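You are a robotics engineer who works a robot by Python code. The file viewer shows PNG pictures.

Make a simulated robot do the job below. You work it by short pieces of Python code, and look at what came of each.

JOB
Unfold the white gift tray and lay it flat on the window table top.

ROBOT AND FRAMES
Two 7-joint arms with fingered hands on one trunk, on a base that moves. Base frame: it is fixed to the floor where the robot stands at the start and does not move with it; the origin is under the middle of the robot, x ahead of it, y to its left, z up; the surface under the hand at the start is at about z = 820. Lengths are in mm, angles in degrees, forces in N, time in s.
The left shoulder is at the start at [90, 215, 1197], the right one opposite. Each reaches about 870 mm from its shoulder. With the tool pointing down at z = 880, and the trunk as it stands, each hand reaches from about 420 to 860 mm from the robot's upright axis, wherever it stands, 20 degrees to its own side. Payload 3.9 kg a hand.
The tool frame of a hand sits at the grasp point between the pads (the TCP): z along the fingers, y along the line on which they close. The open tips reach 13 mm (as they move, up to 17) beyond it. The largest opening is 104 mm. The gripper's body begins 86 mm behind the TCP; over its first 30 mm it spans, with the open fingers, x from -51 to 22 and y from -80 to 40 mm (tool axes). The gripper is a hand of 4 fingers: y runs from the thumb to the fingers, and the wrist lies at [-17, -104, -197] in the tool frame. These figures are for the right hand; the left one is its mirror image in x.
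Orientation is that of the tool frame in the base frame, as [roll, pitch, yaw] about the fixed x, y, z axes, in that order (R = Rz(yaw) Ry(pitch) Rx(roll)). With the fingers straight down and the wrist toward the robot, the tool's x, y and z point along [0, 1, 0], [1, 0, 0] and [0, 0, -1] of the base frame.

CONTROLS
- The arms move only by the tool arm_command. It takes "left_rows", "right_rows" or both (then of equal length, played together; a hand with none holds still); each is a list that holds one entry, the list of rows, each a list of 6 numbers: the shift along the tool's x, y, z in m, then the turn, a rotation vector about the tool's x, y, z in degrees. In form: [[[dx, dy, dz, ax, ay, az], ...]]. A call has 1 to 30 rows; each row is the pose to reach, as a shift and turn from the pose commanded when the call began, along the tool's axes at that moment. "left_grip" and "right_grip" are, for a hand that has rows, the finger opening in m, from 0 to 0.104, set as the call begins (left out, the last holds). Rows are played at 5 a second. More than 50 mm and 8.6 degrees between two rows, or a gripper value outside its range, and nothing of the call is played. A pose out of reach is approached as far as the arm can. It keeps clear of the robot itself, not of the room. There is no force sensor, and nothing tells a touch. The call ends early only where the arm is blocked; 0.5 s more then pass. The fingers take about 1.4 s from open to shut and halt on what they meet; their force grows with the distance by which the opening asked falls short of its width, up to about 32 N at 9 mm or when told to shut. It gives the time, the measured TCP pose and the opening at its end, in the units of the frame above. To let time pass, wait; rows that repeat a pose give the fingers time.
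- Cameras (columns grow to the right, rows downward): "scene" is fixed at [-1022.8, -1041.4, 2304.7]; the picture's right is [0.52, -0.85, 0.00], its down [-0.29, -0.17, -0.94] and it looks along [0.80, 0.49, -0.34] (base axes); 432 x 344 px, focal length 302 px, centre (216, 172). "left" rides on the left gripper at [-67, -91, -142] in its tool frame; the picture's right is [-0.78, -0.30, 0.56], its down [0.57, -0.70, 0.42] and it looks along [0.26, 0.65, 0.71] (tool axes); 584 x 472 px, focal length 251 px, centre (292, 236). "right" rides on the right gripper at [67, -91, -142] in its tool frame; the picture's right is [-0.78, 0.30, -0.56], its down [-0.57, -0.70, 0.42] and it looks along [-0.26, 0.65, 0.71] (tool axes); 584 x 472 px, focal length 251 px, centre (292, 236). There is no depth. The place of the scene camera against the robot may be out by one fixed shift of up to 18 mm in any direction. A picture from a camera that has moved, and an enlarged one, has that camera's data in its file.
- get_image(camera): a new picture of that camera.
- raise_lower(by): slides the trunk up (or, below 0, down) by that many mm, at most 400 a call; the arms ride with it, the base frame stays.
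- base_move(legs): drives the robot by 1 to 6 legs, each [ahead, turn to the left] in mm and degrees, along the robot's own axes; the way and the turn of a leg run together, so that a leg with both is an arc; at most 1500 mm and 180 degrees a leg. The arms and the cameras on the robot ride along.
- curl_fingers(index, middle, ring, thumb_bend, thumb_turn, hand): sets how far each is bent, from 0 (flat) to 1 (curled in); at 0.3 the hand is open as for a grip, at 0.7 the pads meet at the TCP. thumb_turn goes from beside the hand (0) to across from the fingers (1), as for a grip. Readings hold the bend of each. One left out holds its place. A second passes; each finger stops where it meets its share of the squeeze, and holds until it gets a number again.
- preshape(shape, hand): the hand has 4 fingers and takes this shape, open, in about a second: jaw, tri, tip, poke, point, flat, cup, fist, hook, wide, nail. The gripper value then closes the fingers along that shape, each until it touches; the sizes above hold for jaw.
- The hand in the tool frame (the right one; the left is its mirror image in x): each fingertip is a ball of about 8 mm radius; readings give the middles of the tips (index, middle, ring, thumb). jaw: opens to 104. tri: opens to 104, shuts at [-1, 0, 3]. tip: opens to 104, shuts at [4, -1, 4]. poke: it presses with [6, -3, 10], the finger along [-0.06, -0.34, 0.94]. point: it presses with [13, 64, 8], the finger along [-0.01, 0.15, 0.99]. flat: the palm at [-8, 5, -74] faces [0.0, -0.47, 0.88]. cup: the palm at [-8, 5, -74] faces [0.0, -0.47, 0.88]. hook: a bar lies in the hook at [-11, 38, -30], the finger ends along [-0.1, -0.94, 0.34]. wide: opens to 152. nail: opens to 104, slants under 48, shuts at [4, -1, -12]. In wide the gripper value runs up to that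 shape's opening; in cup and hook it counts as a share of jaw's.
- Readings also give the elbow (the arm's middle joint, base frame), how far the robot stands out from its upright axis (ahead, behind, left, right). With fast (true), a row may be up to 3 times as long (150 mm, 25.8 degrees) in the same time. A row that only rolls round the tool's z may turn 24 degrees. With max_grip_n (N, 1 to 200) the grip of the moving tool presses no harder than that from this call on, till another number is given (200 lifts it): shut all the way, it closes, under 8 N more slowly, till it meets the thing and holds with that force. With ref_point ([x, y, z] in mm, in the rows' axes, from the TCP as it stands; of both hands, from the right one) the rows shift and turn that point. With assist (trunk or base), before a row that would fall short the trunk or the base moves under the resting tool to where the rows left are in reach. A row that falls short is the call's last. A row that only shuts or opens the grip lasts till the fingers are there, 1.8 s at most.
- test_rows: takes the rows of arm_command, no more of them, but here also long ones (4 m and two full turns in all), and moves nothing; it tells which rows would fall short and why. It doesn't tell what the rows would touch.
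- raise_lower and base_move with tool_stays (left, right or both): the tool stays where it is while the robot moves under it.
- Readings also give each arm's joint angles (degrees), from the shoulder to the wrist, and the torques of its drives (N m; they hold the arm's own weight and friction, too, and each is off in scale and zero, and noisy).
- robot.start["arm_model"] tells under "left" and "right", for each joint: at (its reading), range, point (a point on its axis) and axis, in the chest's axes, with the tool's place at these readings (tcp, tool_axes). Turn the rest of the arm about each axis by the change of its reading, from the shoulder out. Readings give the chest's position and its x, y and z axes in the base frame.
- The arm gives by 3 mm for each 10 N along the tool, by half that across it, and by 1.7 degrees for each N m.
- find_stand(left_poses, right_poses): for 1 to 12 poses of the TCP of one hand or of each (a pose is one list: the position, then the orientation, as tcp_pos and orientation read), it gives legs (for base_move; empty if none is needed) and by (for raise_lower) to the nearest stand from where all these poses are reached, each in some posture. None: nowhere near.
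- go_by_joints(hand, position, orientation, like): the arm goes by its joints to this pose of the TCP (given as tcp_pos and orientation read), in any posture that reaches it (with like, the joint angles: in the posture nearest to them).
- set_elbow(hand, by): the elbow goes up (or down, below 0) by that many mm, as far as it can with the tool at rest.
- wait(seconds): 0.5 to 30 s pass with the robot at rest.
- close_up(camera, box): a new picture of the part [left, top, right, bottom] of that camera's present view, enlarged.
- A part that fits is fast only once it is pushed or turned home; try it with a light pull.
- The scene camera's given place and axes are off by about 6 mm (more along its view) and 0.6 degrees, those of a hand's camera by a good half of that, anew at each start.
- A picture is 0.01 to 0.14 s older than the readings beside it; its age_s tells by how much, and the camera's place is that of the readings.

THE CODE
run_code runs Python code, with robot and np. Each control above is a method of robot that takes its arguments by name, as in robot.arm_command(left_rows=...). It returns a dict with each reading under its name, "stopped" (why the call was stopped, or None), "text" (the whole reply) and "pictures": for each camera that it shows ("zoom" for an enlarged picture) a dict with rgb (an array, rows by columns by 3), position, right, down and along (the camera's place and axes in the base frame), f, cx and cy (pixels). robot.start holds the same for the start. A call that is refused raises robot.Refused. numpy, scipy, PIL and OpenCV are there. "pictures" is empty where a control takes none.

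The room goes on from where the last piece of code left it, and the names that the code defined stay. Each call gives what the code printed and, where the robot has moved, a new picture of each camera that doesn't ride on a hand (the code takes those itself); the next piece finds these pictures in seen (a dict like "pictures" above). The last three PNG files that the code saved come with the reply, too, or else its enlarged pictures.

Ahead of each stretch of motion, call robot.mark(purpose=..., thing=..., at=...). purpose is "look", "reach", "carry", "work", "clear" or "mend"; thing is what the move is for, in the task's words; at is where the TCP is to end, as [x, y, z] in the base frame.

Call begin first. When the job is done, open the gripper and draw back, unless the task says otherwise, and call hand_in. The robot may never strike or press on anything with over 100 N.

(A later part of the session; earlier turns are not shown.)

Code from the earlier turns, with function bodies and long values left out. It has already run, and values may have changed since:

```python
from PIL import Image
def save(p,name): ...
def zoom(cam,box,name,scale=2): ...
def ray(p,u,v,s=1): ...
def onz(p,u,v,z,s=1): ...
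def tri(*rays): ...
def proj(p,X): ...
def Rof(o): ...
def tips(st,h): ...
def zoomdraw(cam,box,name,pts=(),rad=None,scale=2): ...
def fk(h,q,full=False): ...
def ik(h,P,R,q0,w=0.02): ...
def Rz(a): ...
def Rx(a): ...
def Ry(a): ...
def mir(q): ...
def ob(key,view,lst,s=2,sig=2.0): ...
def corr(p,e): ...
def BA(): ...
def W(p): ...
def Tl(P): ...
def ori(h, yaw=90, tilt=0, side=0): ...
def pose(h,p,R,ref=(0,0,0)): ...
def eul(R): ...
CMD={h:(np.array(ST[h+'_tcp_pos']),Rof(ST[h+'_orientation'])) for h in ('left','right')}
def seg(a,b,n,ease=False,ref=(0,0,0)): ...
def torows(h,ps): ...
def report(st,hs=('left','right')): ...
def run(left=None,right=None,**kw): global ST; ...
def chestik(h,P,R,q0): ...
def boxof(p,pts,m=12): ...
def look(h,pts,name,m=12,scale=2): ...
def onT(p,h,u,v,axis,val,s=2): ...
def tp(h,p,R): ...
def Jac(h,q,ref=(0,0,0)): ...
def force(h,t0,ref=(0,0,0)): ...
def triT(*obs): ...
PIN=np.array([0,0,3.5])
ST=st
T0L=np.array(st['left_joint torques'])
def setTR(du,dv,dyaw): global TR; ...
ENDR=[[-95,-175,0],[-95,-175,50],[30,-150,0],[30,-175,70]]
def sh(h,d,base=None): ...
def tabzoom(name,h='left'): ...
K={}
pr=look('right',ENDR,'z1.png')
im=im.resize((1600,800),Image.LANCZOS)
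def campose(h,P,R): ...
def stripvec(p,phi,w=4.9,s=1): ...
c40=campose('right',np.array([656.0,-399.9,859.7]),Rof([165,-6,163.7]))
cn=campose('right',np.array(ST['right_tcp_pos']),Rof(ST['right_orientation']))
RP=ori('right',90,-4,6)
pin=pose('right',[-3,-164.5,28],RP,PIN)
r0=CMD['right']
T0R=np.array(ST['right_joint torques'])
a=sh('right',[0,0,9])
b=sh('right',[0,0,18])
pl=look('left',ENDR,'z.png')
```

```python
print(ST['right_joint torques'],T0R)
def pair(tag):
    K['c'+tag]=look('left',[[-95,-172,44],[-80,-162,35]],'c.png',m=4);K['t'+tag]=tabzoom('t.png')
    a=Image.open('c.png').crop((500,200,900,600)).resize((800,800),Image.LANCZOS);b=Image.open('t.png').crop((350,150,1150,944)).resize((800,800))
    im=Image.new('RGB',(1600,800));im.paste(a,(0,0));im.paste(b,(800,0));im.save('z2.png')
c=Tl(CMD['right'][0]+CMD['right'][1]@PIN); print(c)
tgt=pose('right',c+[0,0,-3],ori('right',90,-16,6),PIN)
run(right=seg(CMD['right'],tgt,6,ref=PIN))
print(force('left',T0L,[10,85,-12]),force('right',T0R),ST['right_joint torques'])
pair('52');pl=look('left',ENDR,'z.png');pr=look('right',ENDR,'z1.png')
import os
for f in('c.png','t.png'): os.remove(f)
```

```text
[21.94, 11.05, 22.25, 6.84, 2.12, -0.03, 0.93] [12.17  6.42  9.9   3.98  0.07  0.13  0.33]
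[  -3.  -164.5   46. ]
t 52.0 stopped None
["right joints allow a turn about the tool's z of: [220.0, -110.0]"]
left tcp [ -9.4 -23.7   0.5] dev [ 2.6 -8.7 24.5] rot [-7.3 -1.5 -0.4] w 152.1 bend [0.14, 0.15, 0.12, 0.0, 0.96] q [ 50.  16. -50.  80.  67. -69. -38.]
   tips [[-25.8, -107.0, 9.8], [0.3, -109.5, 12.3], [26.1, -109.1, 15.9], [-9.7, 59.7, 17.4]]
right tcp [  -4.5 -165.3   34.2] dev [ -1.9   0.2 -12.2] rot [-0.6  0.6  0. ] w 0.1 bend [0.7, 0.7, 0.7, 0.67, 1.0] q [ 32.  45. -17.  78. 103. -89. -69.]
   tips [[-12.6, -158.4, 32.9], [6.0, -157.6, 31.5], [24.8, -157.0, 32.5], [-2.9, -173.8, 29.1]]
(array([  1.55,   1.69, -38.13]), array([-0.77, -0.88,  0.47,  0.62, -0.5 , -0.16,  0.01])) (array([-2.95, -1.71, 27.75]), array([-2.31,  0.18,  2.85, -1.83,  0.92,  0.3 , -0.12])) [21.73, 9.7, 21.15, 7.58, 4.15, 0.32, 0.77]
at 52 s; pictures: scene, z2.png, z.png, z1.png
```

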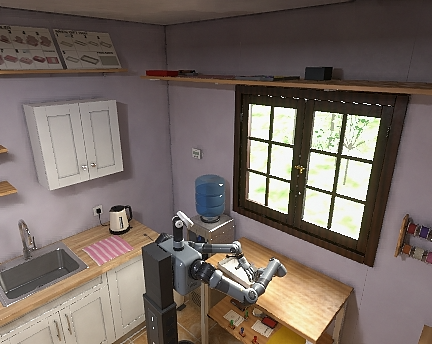

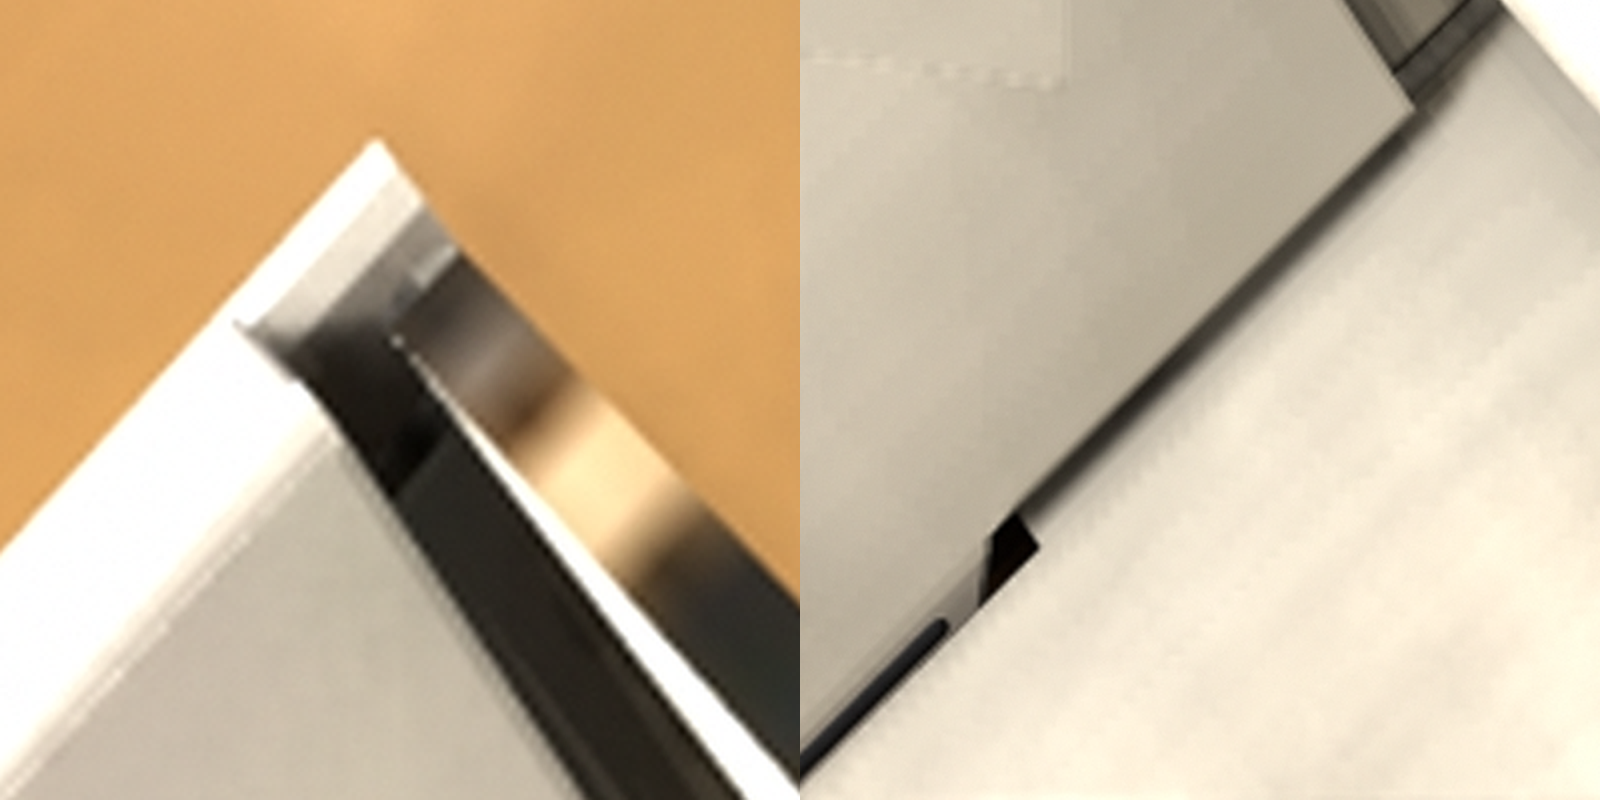

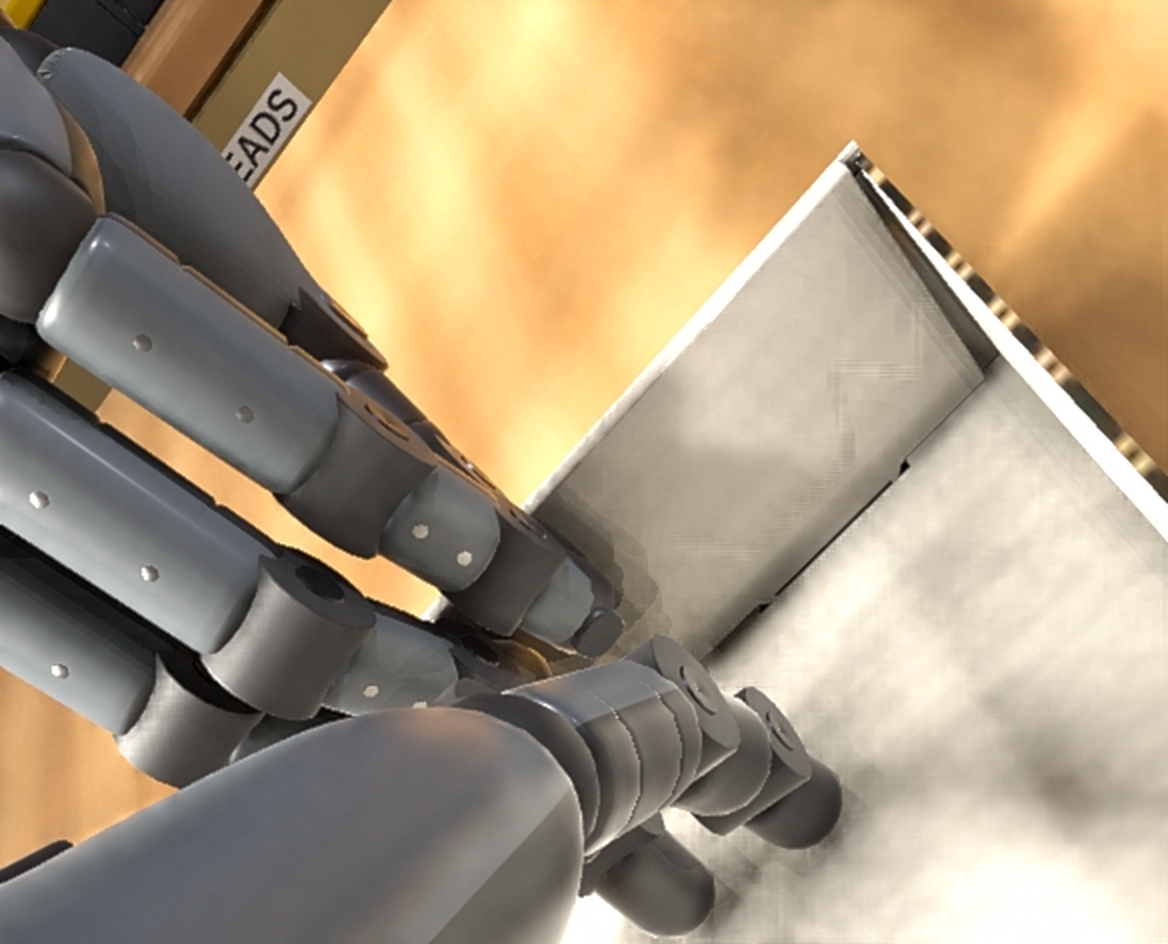

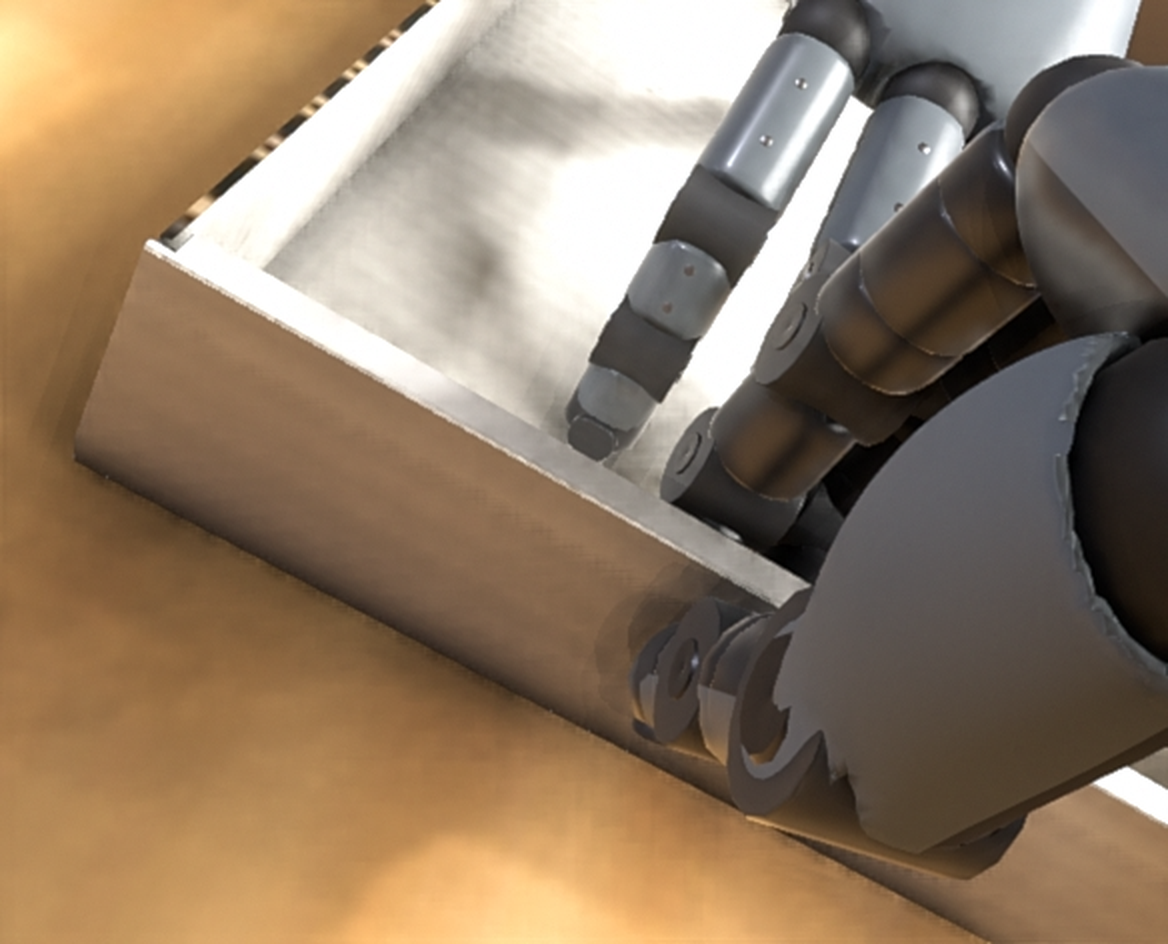

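```python
ST=robot.wait(seconds=4); report(ST)
print(force('left',T0L,[10,85,-12]),force('right',T0R),ST['right_joint torques'])
pair('56')
for f in('c.png','t.png'): os.remove(f)
```

```text
left tcp [ -8.8 -23.5   0.6] dev [ 3.2 -8.5 24.6] rot [-7.4 -1.6 -0.2] w 152.1 bend [0.14, 0.15, 0.12, 0.0, 0.96] q [ 50.  16. -50.  80.  66. -69. -38.]
   tips [[-25.3, -105.6, 9.0], [1.2, -109.3, 12.6], [27.0, -108.7, 16.2], [-9.5, 59.9, 17.3]]
right tcp [  -3.5 -164.5   34.8] dev [ -0.9   0.9 -11.6] rot [-0.1  0.2  0.1] w 0.1 bend [0.7, 0.7, 0.7, 0.67, 1.0] q [ 32.  45. -17.  78. 103. -89. -69.]
   tips [[-11.6, -157.6, 33.5], [7.0, -157.1, 31.0], [25.9, -156.2, 33.4], [-2.0, -174.3, 29.7]]
(array([  0.76,   1.01, -38.41]), array([-0.43, -1.24,  0.61,  0.36, -0.5 , -0.22, -0.1 ])) (array([-0.85,  1.58, 29.82]), array([-2.97,  0.63,  3.11, -2.05,  1.16,  0.44, -0.11])) [23.28, 8.73, 22.15, 8.56, 5.14, 1.22, 0.77]
at 56 s; pictures: scene, z2.png
```

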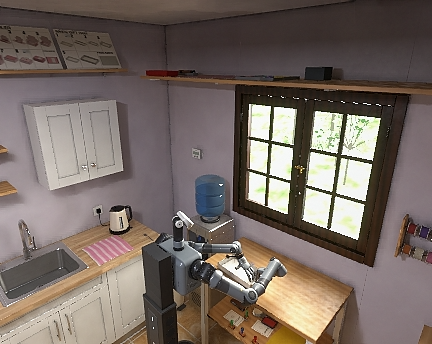

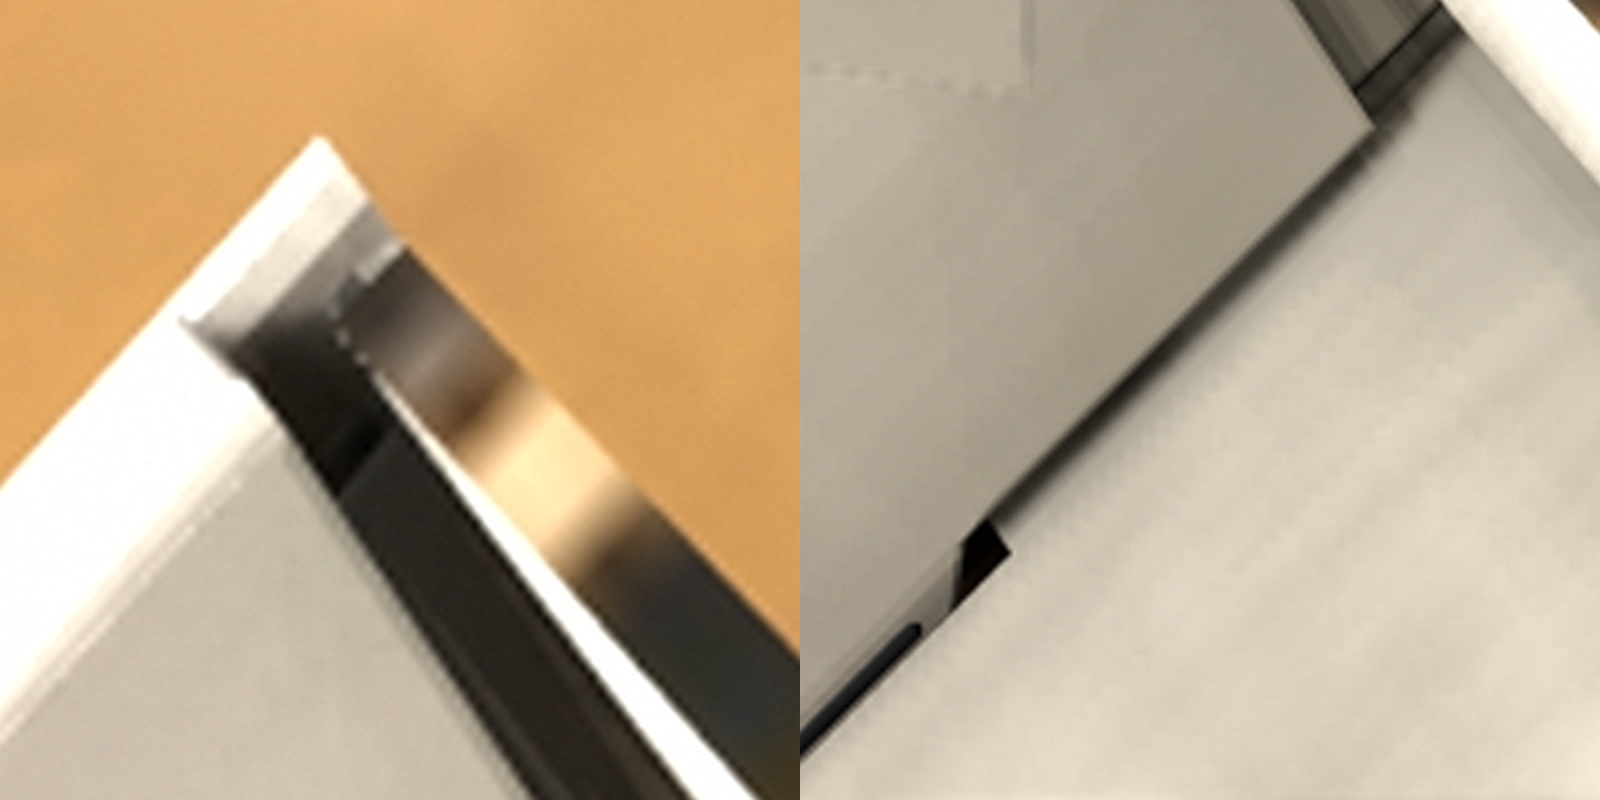

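```python
run(right=seg(CMD['right'],sh('right',[0,0,6]),5))
print(force('left',T0L,[10,85,-12]),force('right',T0R),ST['right_joint torques'])
pair('58')
for f in('c.png','t.png'): os.remove(f)
pr=look('right',ENDR,'z1.png')
```

```text
t 57.3 stopped None
["right joints allow a turn about the tool's z of: [220.0, -110.0]"]
left tcp [ -8.  -24.3  -0.1] dev [ 4.  -9.3 23.9] rot [-7.3 -1.5 -0.1] w 152.1 bend [0.14, 0.15, 0.12, 0.0, 0.96] q [ 50.  16. -50.  80.  66. -69. -38.]
   tips [[-23.3, -107.9, 8.7], [2.1, -110.1, 11.7], [27.9, -109.5, 15.3], [-8.8, 59.1, 16.8]]
right tcp [  -2.9 -164.4   40.9] dev [ -0.3   1.  -11.5] rot [0.  0.2 0. ] w 0.1 bend [0.7, 0.71, 0.7, 0.67, 1.0] q [ 33.  46. -17.  78. 103. -90. -69.]
   tips [[-11.0, -157.5, 39.6], [7.6, -157.0, 37.1], [26.5, -156.1, 39.5], [-1.4, -174.2, 35.8]]
(array([  0.2 ,   0.47, -39.08]), array([-0.34, -1.19,  0.61,  0.28, -0.44, -0.22, -0.03])) (array([-2.8 ,  0.04, 32.31]), array([-3.13,  0.78,  3.1 , -2.1 ,  1.2 ,  0.49, -0.01])) [23.42, 9.78, 22.74, 8.66, 5.32, 0.85, 0.97]
at 57 s; pictures: scene, z2.png, z1.png
```

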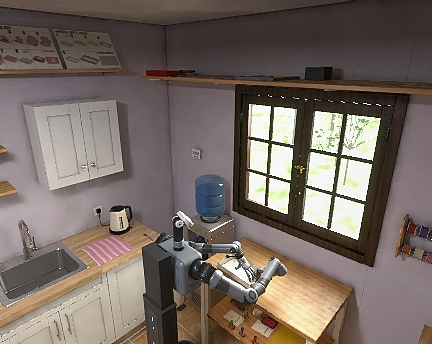

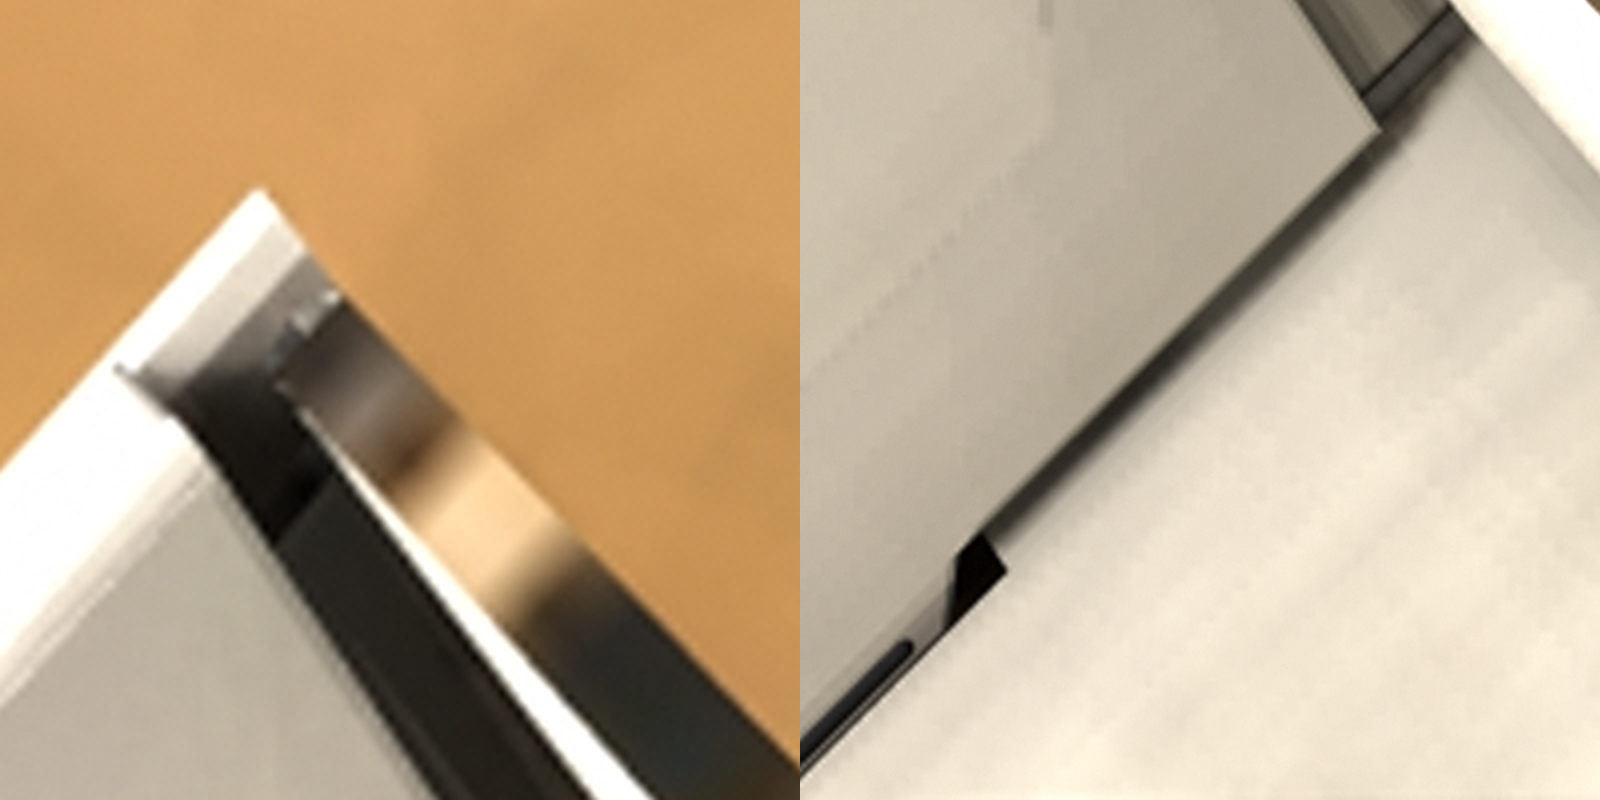

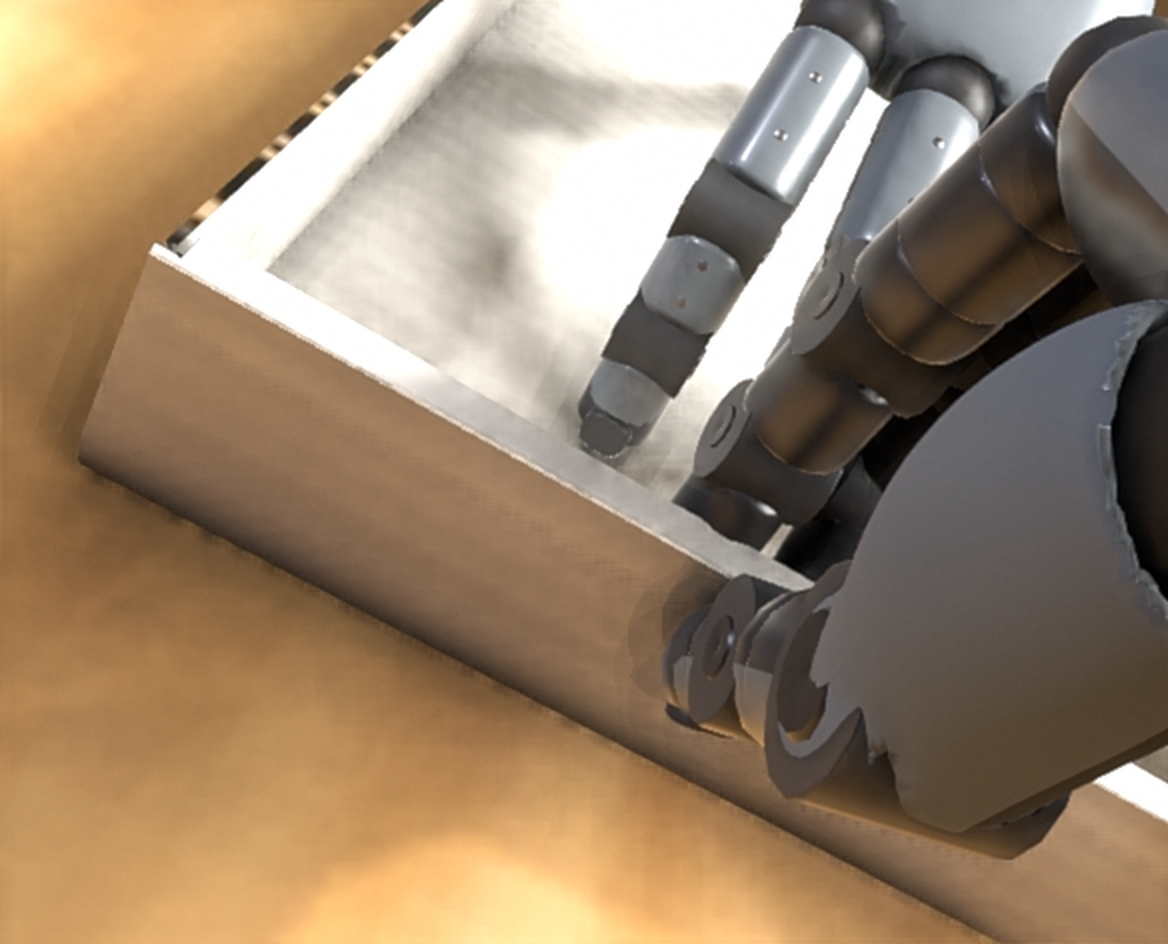

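```python
FP=np.array([0,5.5,2.5])
c=Tl(CMD['right'][0]+CMD['right'][1]@FP); print(c)
tgt=pose('right',c+[0,0,-1.5],ori('right',90,-28,6),FP)
run(right=seg(CMD['right'],tgt,6,ref=FP))
print(force('left',T0L,[10,85,-12]),force('right',T0R),ST['right_joint torques'])
pair('59')
for f in('c.png','t.png'): os.remove(f)
pr=look('right',ENDR,'z1.png')
```

```text
[  -2.9  -159.49   51.47]
t 58.8 stopped None
["right joints allow a turn about the tool's z of: [230.0, -100.0]"]
left tcp [ -8.3 -24.2  -0.1] dev [ 3.7 -9.2 23.9] rot [-7.2 -1.5 -0.1] w 152.1 bend [0.14, 0.15, 0.12, 0.0, 0.96] q [ 50.  16. -50.  80.  66. -69. -38.]
   tips [[-23.6, -107.8, 8.6], [1.9, -109.9, 11.5], [27.7, -109.4, 15.2], [-9.1, 59.2, 16.9]]
right tcp [  -3.  -164.4   39.9] dev [-0.4  1.1 -9.7] rot [-0.5  0.4  0.1] w 0.1 bend [0.7, 0.7, 0.7, 0.67, 1.0] q [ 32.  42. -12.  70. 110. -92. -76.]
   tips [[-11.1, -157.3, 40.0], [7.5, -156.3, 37.6], [26.3, -155.9, 40.1], [-1.4, -174.3, 32.1]]
(array([ -1.01,   1.09, -38.02]), array([-0.94, -1.26,  1.19,  0.3 , -0.42, -0.19, -0.07])) (array([-3.61,  3.64, 25.05]), array([-3.05,  1.47,  1.11, -2.03,  1.37,  0.53, -0.25])) [20.42, 7.94, 17.38, 8.29, 6.16, 0.53, 0.68]
at 59 s; pictures: scene, z2.png, z1.png
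```

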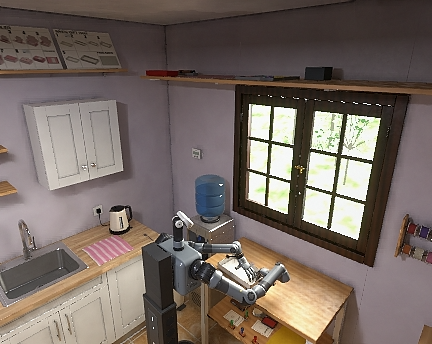

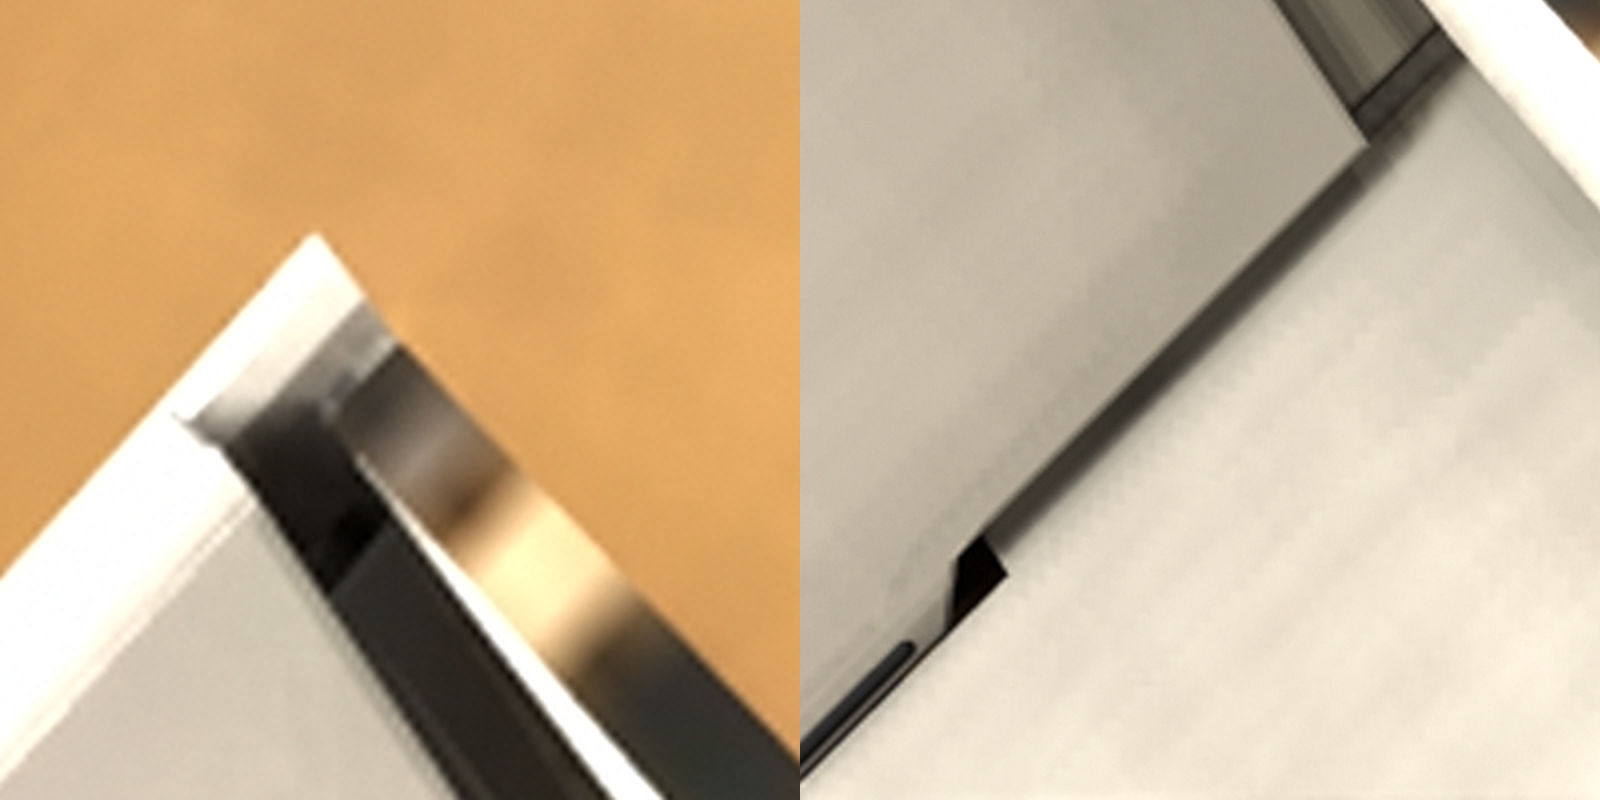

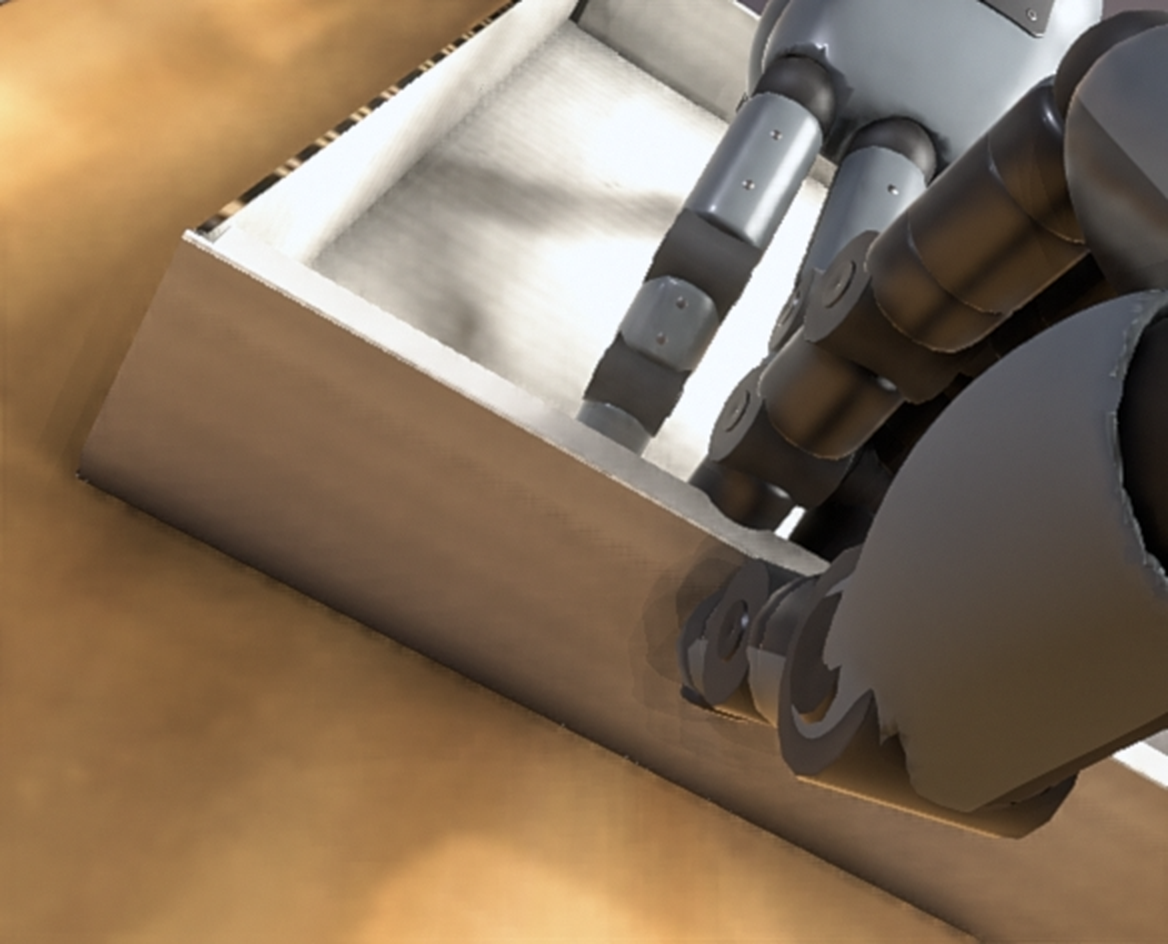

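```python
c=Tl(CMD['right'][0]+CMD['right'][1]@FP); print(c)
tgt=pose('right',c+[0,0,-1.0],ori('right',90,-40,6),FP)
print(chestik('right',*tgt,np.array(ST['right_joint angles'])))
run(right=seg(CMD['right'],tgt,6,ref=FP))
print(force('left',T0L,[10,85,-12]),force('right',T0R),ST['right_joint torques'])
pair('61')
for f in('c.png','t.png'): os.remove(f)
pr=look('right',ENDR,'z1.png');pl=look('left',ENDR,'z.png')
```

```text
[  -2.9  -159.49   49.97]
(array([ 33.03,  40.24,  -9.03,  60.35, 118.89, -96.34, -83.09]), np.float64(0.00596884153081529))
t 60.3 stopped None
["right joints allow a turn about the tool's z of: [250.0, -30.0]"]
left tcp [ -8.6 -24.1   0.1] dev [ 3.4 -9.1 24.1] rot [-7.1 -1.6  0.2] w 152.1 bend [0.14, 0.15, 0.12, 0.0, 0.96] q [ 50.  16. -50.  80.  66. -69. -38.]
   tips [[-23.5, -107.8, 8.6], [2.0, -109.8, 11.6], [27.8, -109.1, 15.3], [-9.9, 59.2, 17.3]]
right tcp [  -2.  -165.9   41.7] dev [ 0.6 -0.6 -5.7] rot [-0.7  0.2  0.1] w 0.1 bend [0.7, 0.7, 0.7, 0.67, 1.0] q [ 33.  39.  -7.  60. 116. -97. -83.]
   tips [[-10.1, -159.1, 43.2], [8.5, -157.6, 41.1], [27.4, -157.8, 43.7], [-0.1, -174.7, 32.0]]
(array([ -2.5 ,   2.17, -36.34]), array([-0.72, -0.93,  0.44,  0.61, -0.52, -0.17,  0.  ])) (array([-2.  ,  5.51, 15.99]), array([-2.19,  1.48, -0.88, -1.57,  1.18,  0.4 , -0.33])) [17.81, 6.36, 12.31, 7.03, 5.05, 0.38, 0.38]
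at 60 s; pictures: scene, z2.png, z1.png, z.png
```

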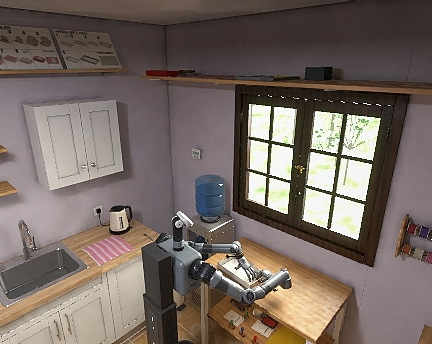

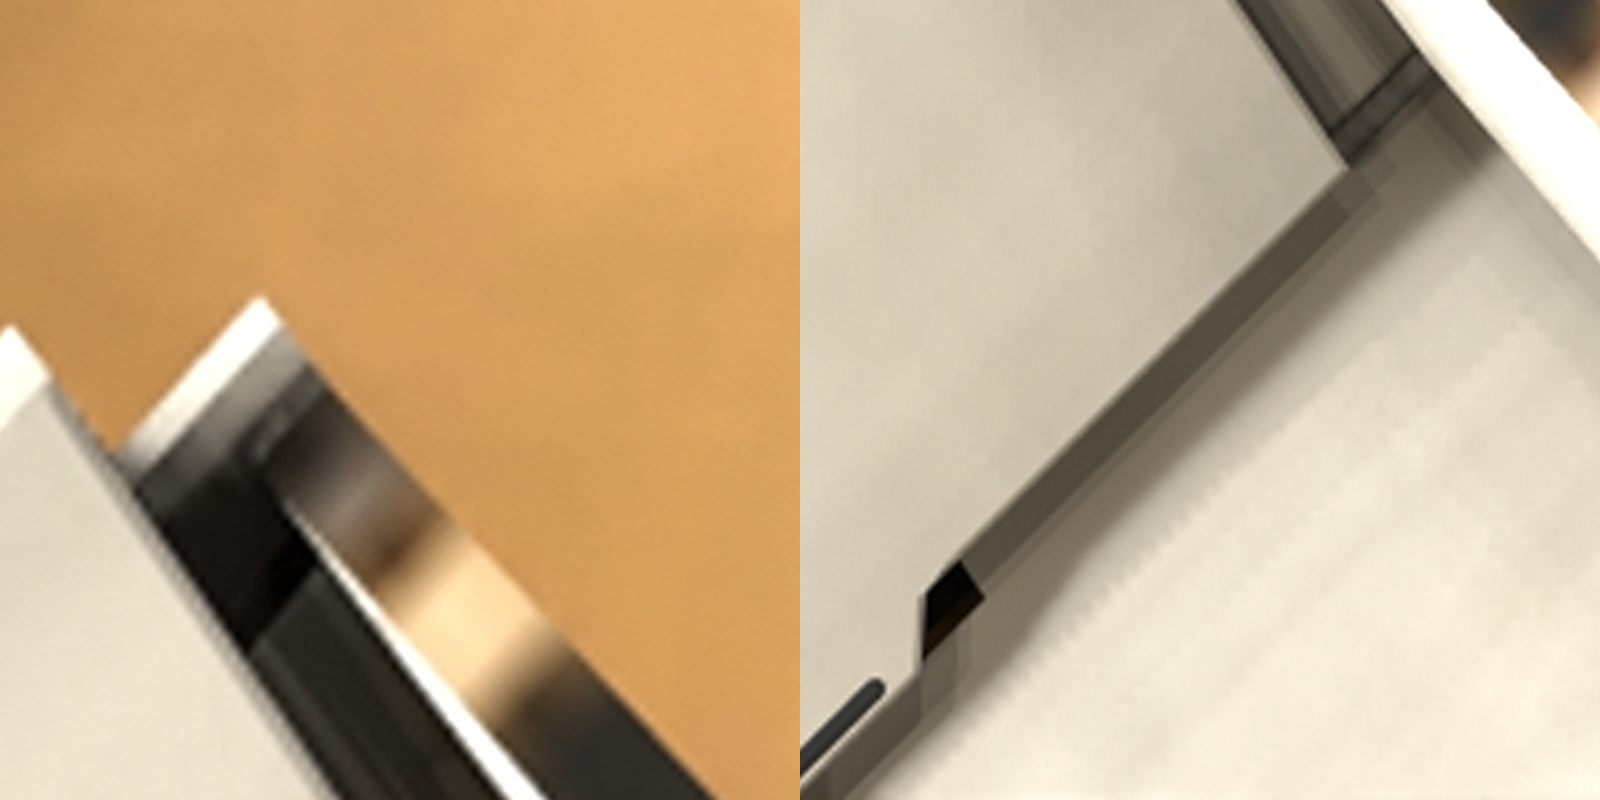

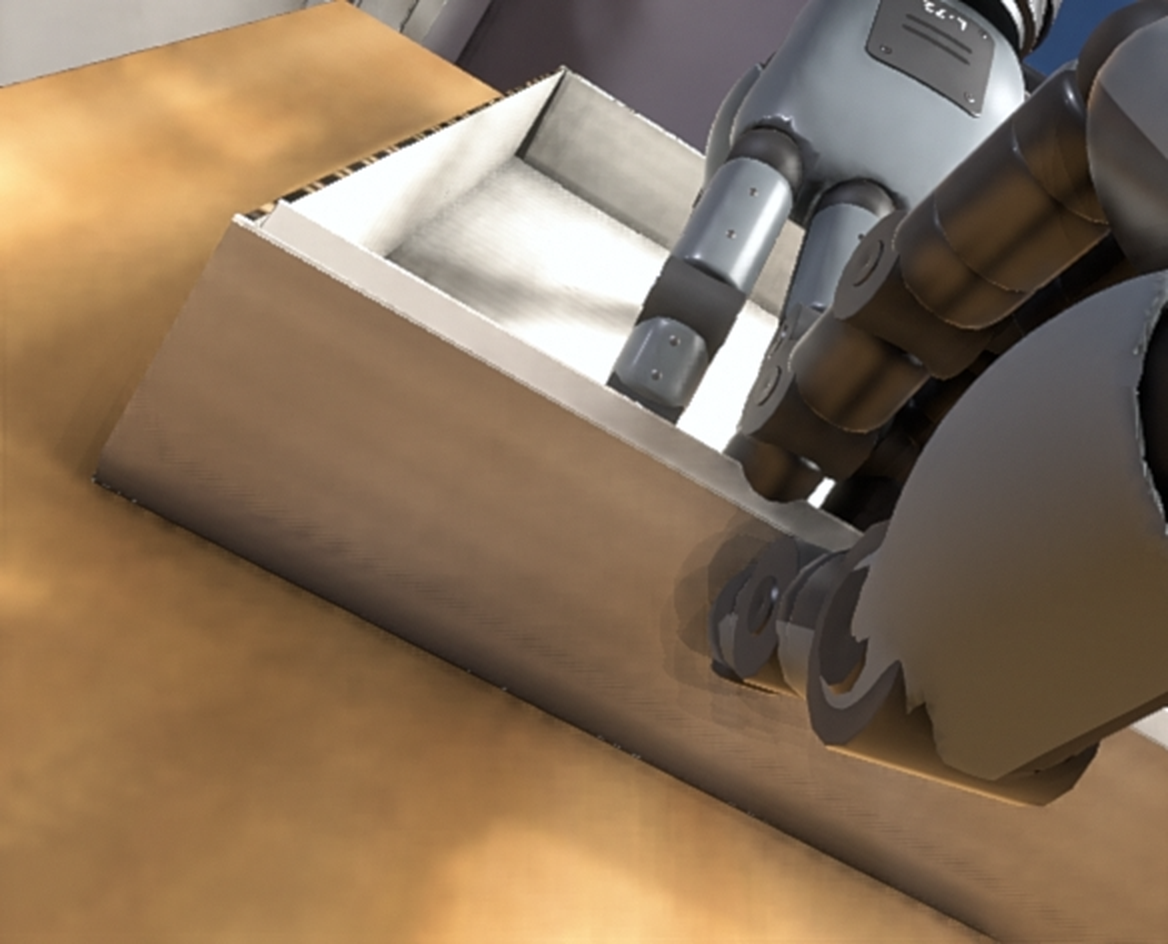

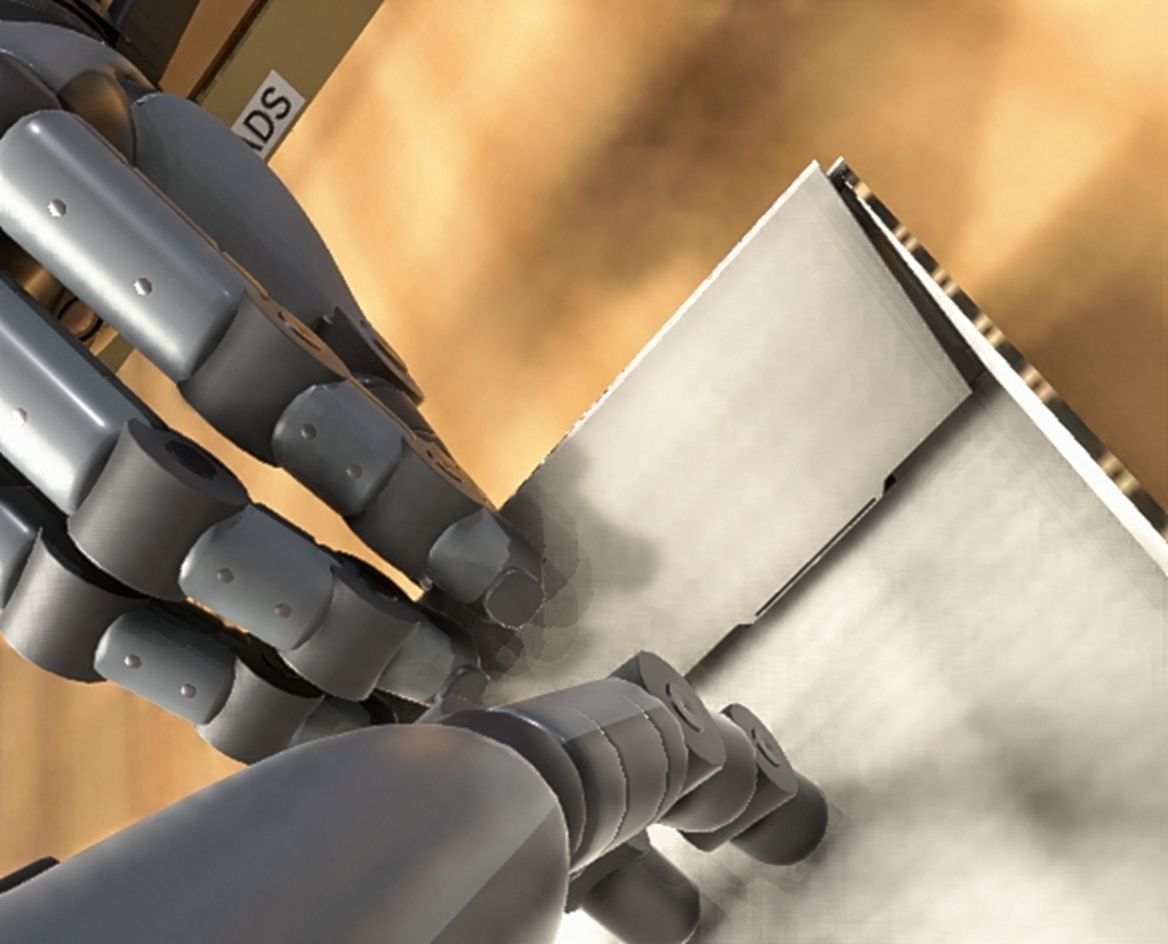

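```python
def release_path(h,c0,t0,s0,c1,t1,n=10,yaw0=90,yaw1=90,y0=5.5,y1=59.5):
    out=[]
    for i in range(1,n+1):
        f=np.clip((i-1.5)/7.5,0,1); g=min(1,i/8)
        out.append(pose(h,np.array(c0)*(1-g)+np.array(c1)*g,ori(h,yaw0+(yaw1-yaw0)*g,t0+(t1-t0)*g,s0*(1-g)),[0,y0+(y1-y0)*f,3]))
    return out
c=Tl(CMD['right'][0]+CMD['right'][1]@FP)
robot.mark(purpose='work',thing='inner wall at the right end of the white gift tray',at=tp('right',[0,-150,50],ori('right',90,5))[0].round().tolist())
run(right=release_path('right',c,-40,6,[0,-149,50],5),right_grip=0.104)
T0R=np.array(ST['right_joint torques'])
pr=look('right',ENDR,'z1.png');pl=look('left',ENDR,'z.png')
```

```text
t 63.0 stopped None
["right joints allow a turn about the tool's z of: [150.0, -130.0]"]
left tcp [ -9.  -23.5   1.1] dev [ 3.  -8.5 25.1] rot [-6.9 -1.5  0.3] w 151.1 bend [0.13, 0.15, 0.12, 0.0, 0.96] q [ 50.  16. -50.  80.  66. -69. -38.]
   tips [[-23.7, -107.3, 9.3], [1.2, -110.3, 11.9], [27.6, -108.5, 15.9], [-10.5, 59.8, 18.6]]
right tcp [  -0.3 -208.4   57.9] dev [-0.3 -0.4 -0.3] rot [ 0.2 -0.1 -0.2] w 94.7 bend [0.33, 0.3, 0.3, 0.36, 0.97] q [ 33.  53. -22.  91.  90. -88. -61.]
   tips [[-11.9, -153.3, 50.1], [10.8, -149.2, 49.3], [34.7, -148.9, 52.9], [-0.5, -268.1, 61.9]]
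at 64 s; pictures: scene, z1.png, z.png
```

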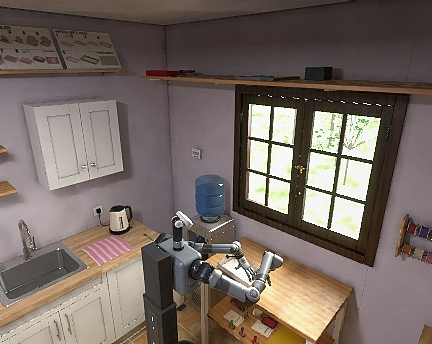

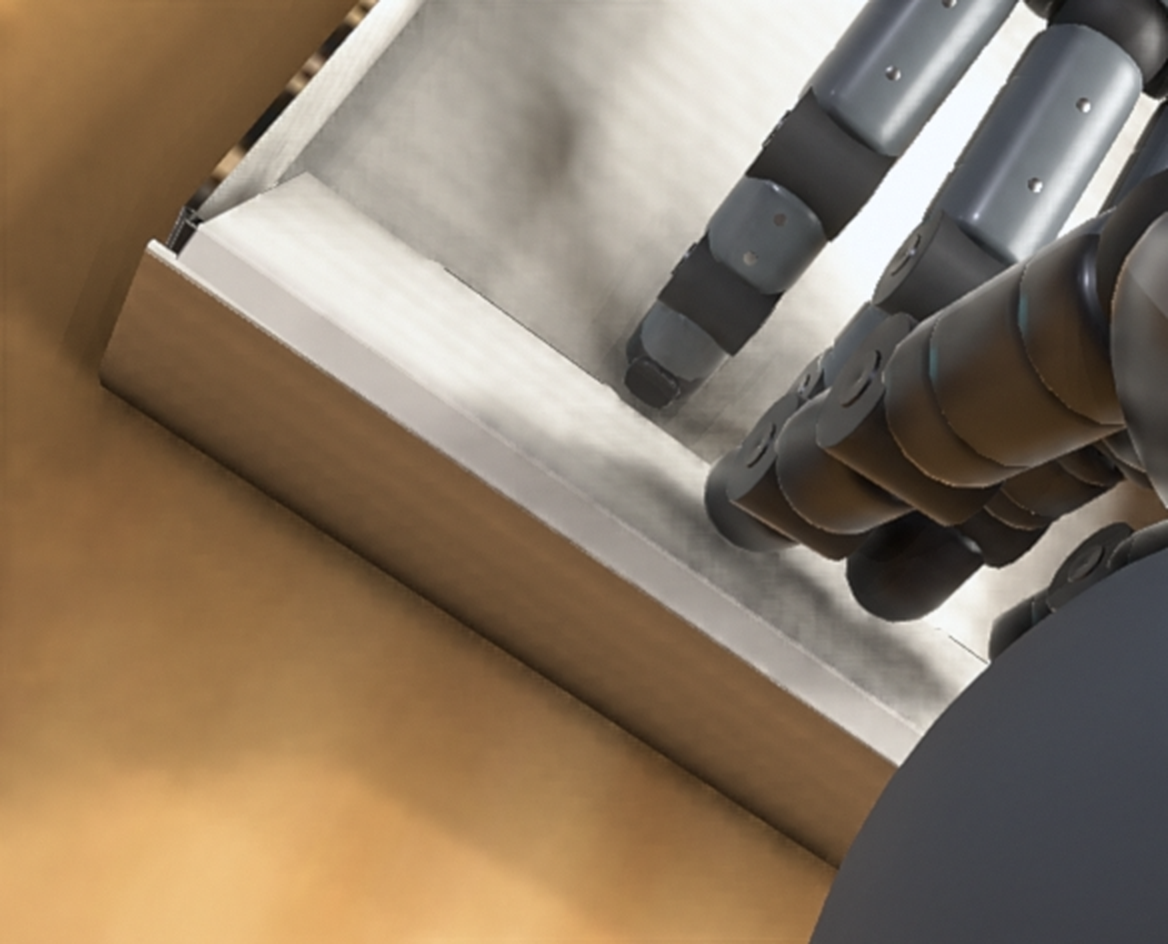

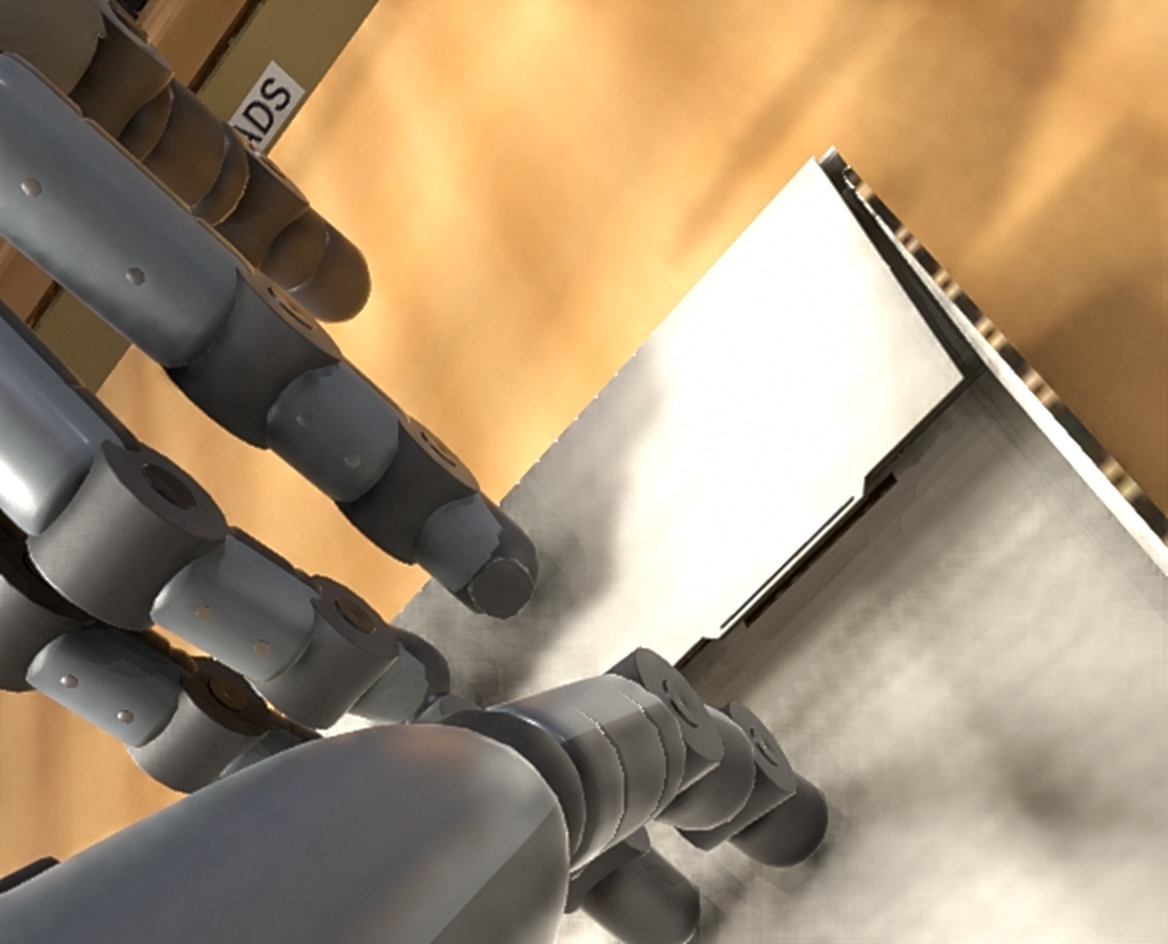

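```python
print('free',triT((pl,'left',963,378),(pr,'right',305,172)))
print('ridge',triT((pl,'left',814,157),(pr,'right',198,223)))
print('OT',triT((pl,'left',833,146),(pr,'right',148,243)))
print('OB',onT(pr,'right',100,381,2,1),onT(pr,'right',838,869,2,1))
```

```text
free (array([ -85.  , -135.46,   22.57]), [1.2, 1.2])
ridge (array([ -87.94, -168.98,   44.87]), [1.3, 1.3])
OT (array([ -91.04, -173.35,   42.07]), [1.2, 1.2])
OB [ -91.47 -168.72    1.  ] [  39.63 -168.04    1.  ]
at 64 s; pictures: none, as the robot has not moved
```

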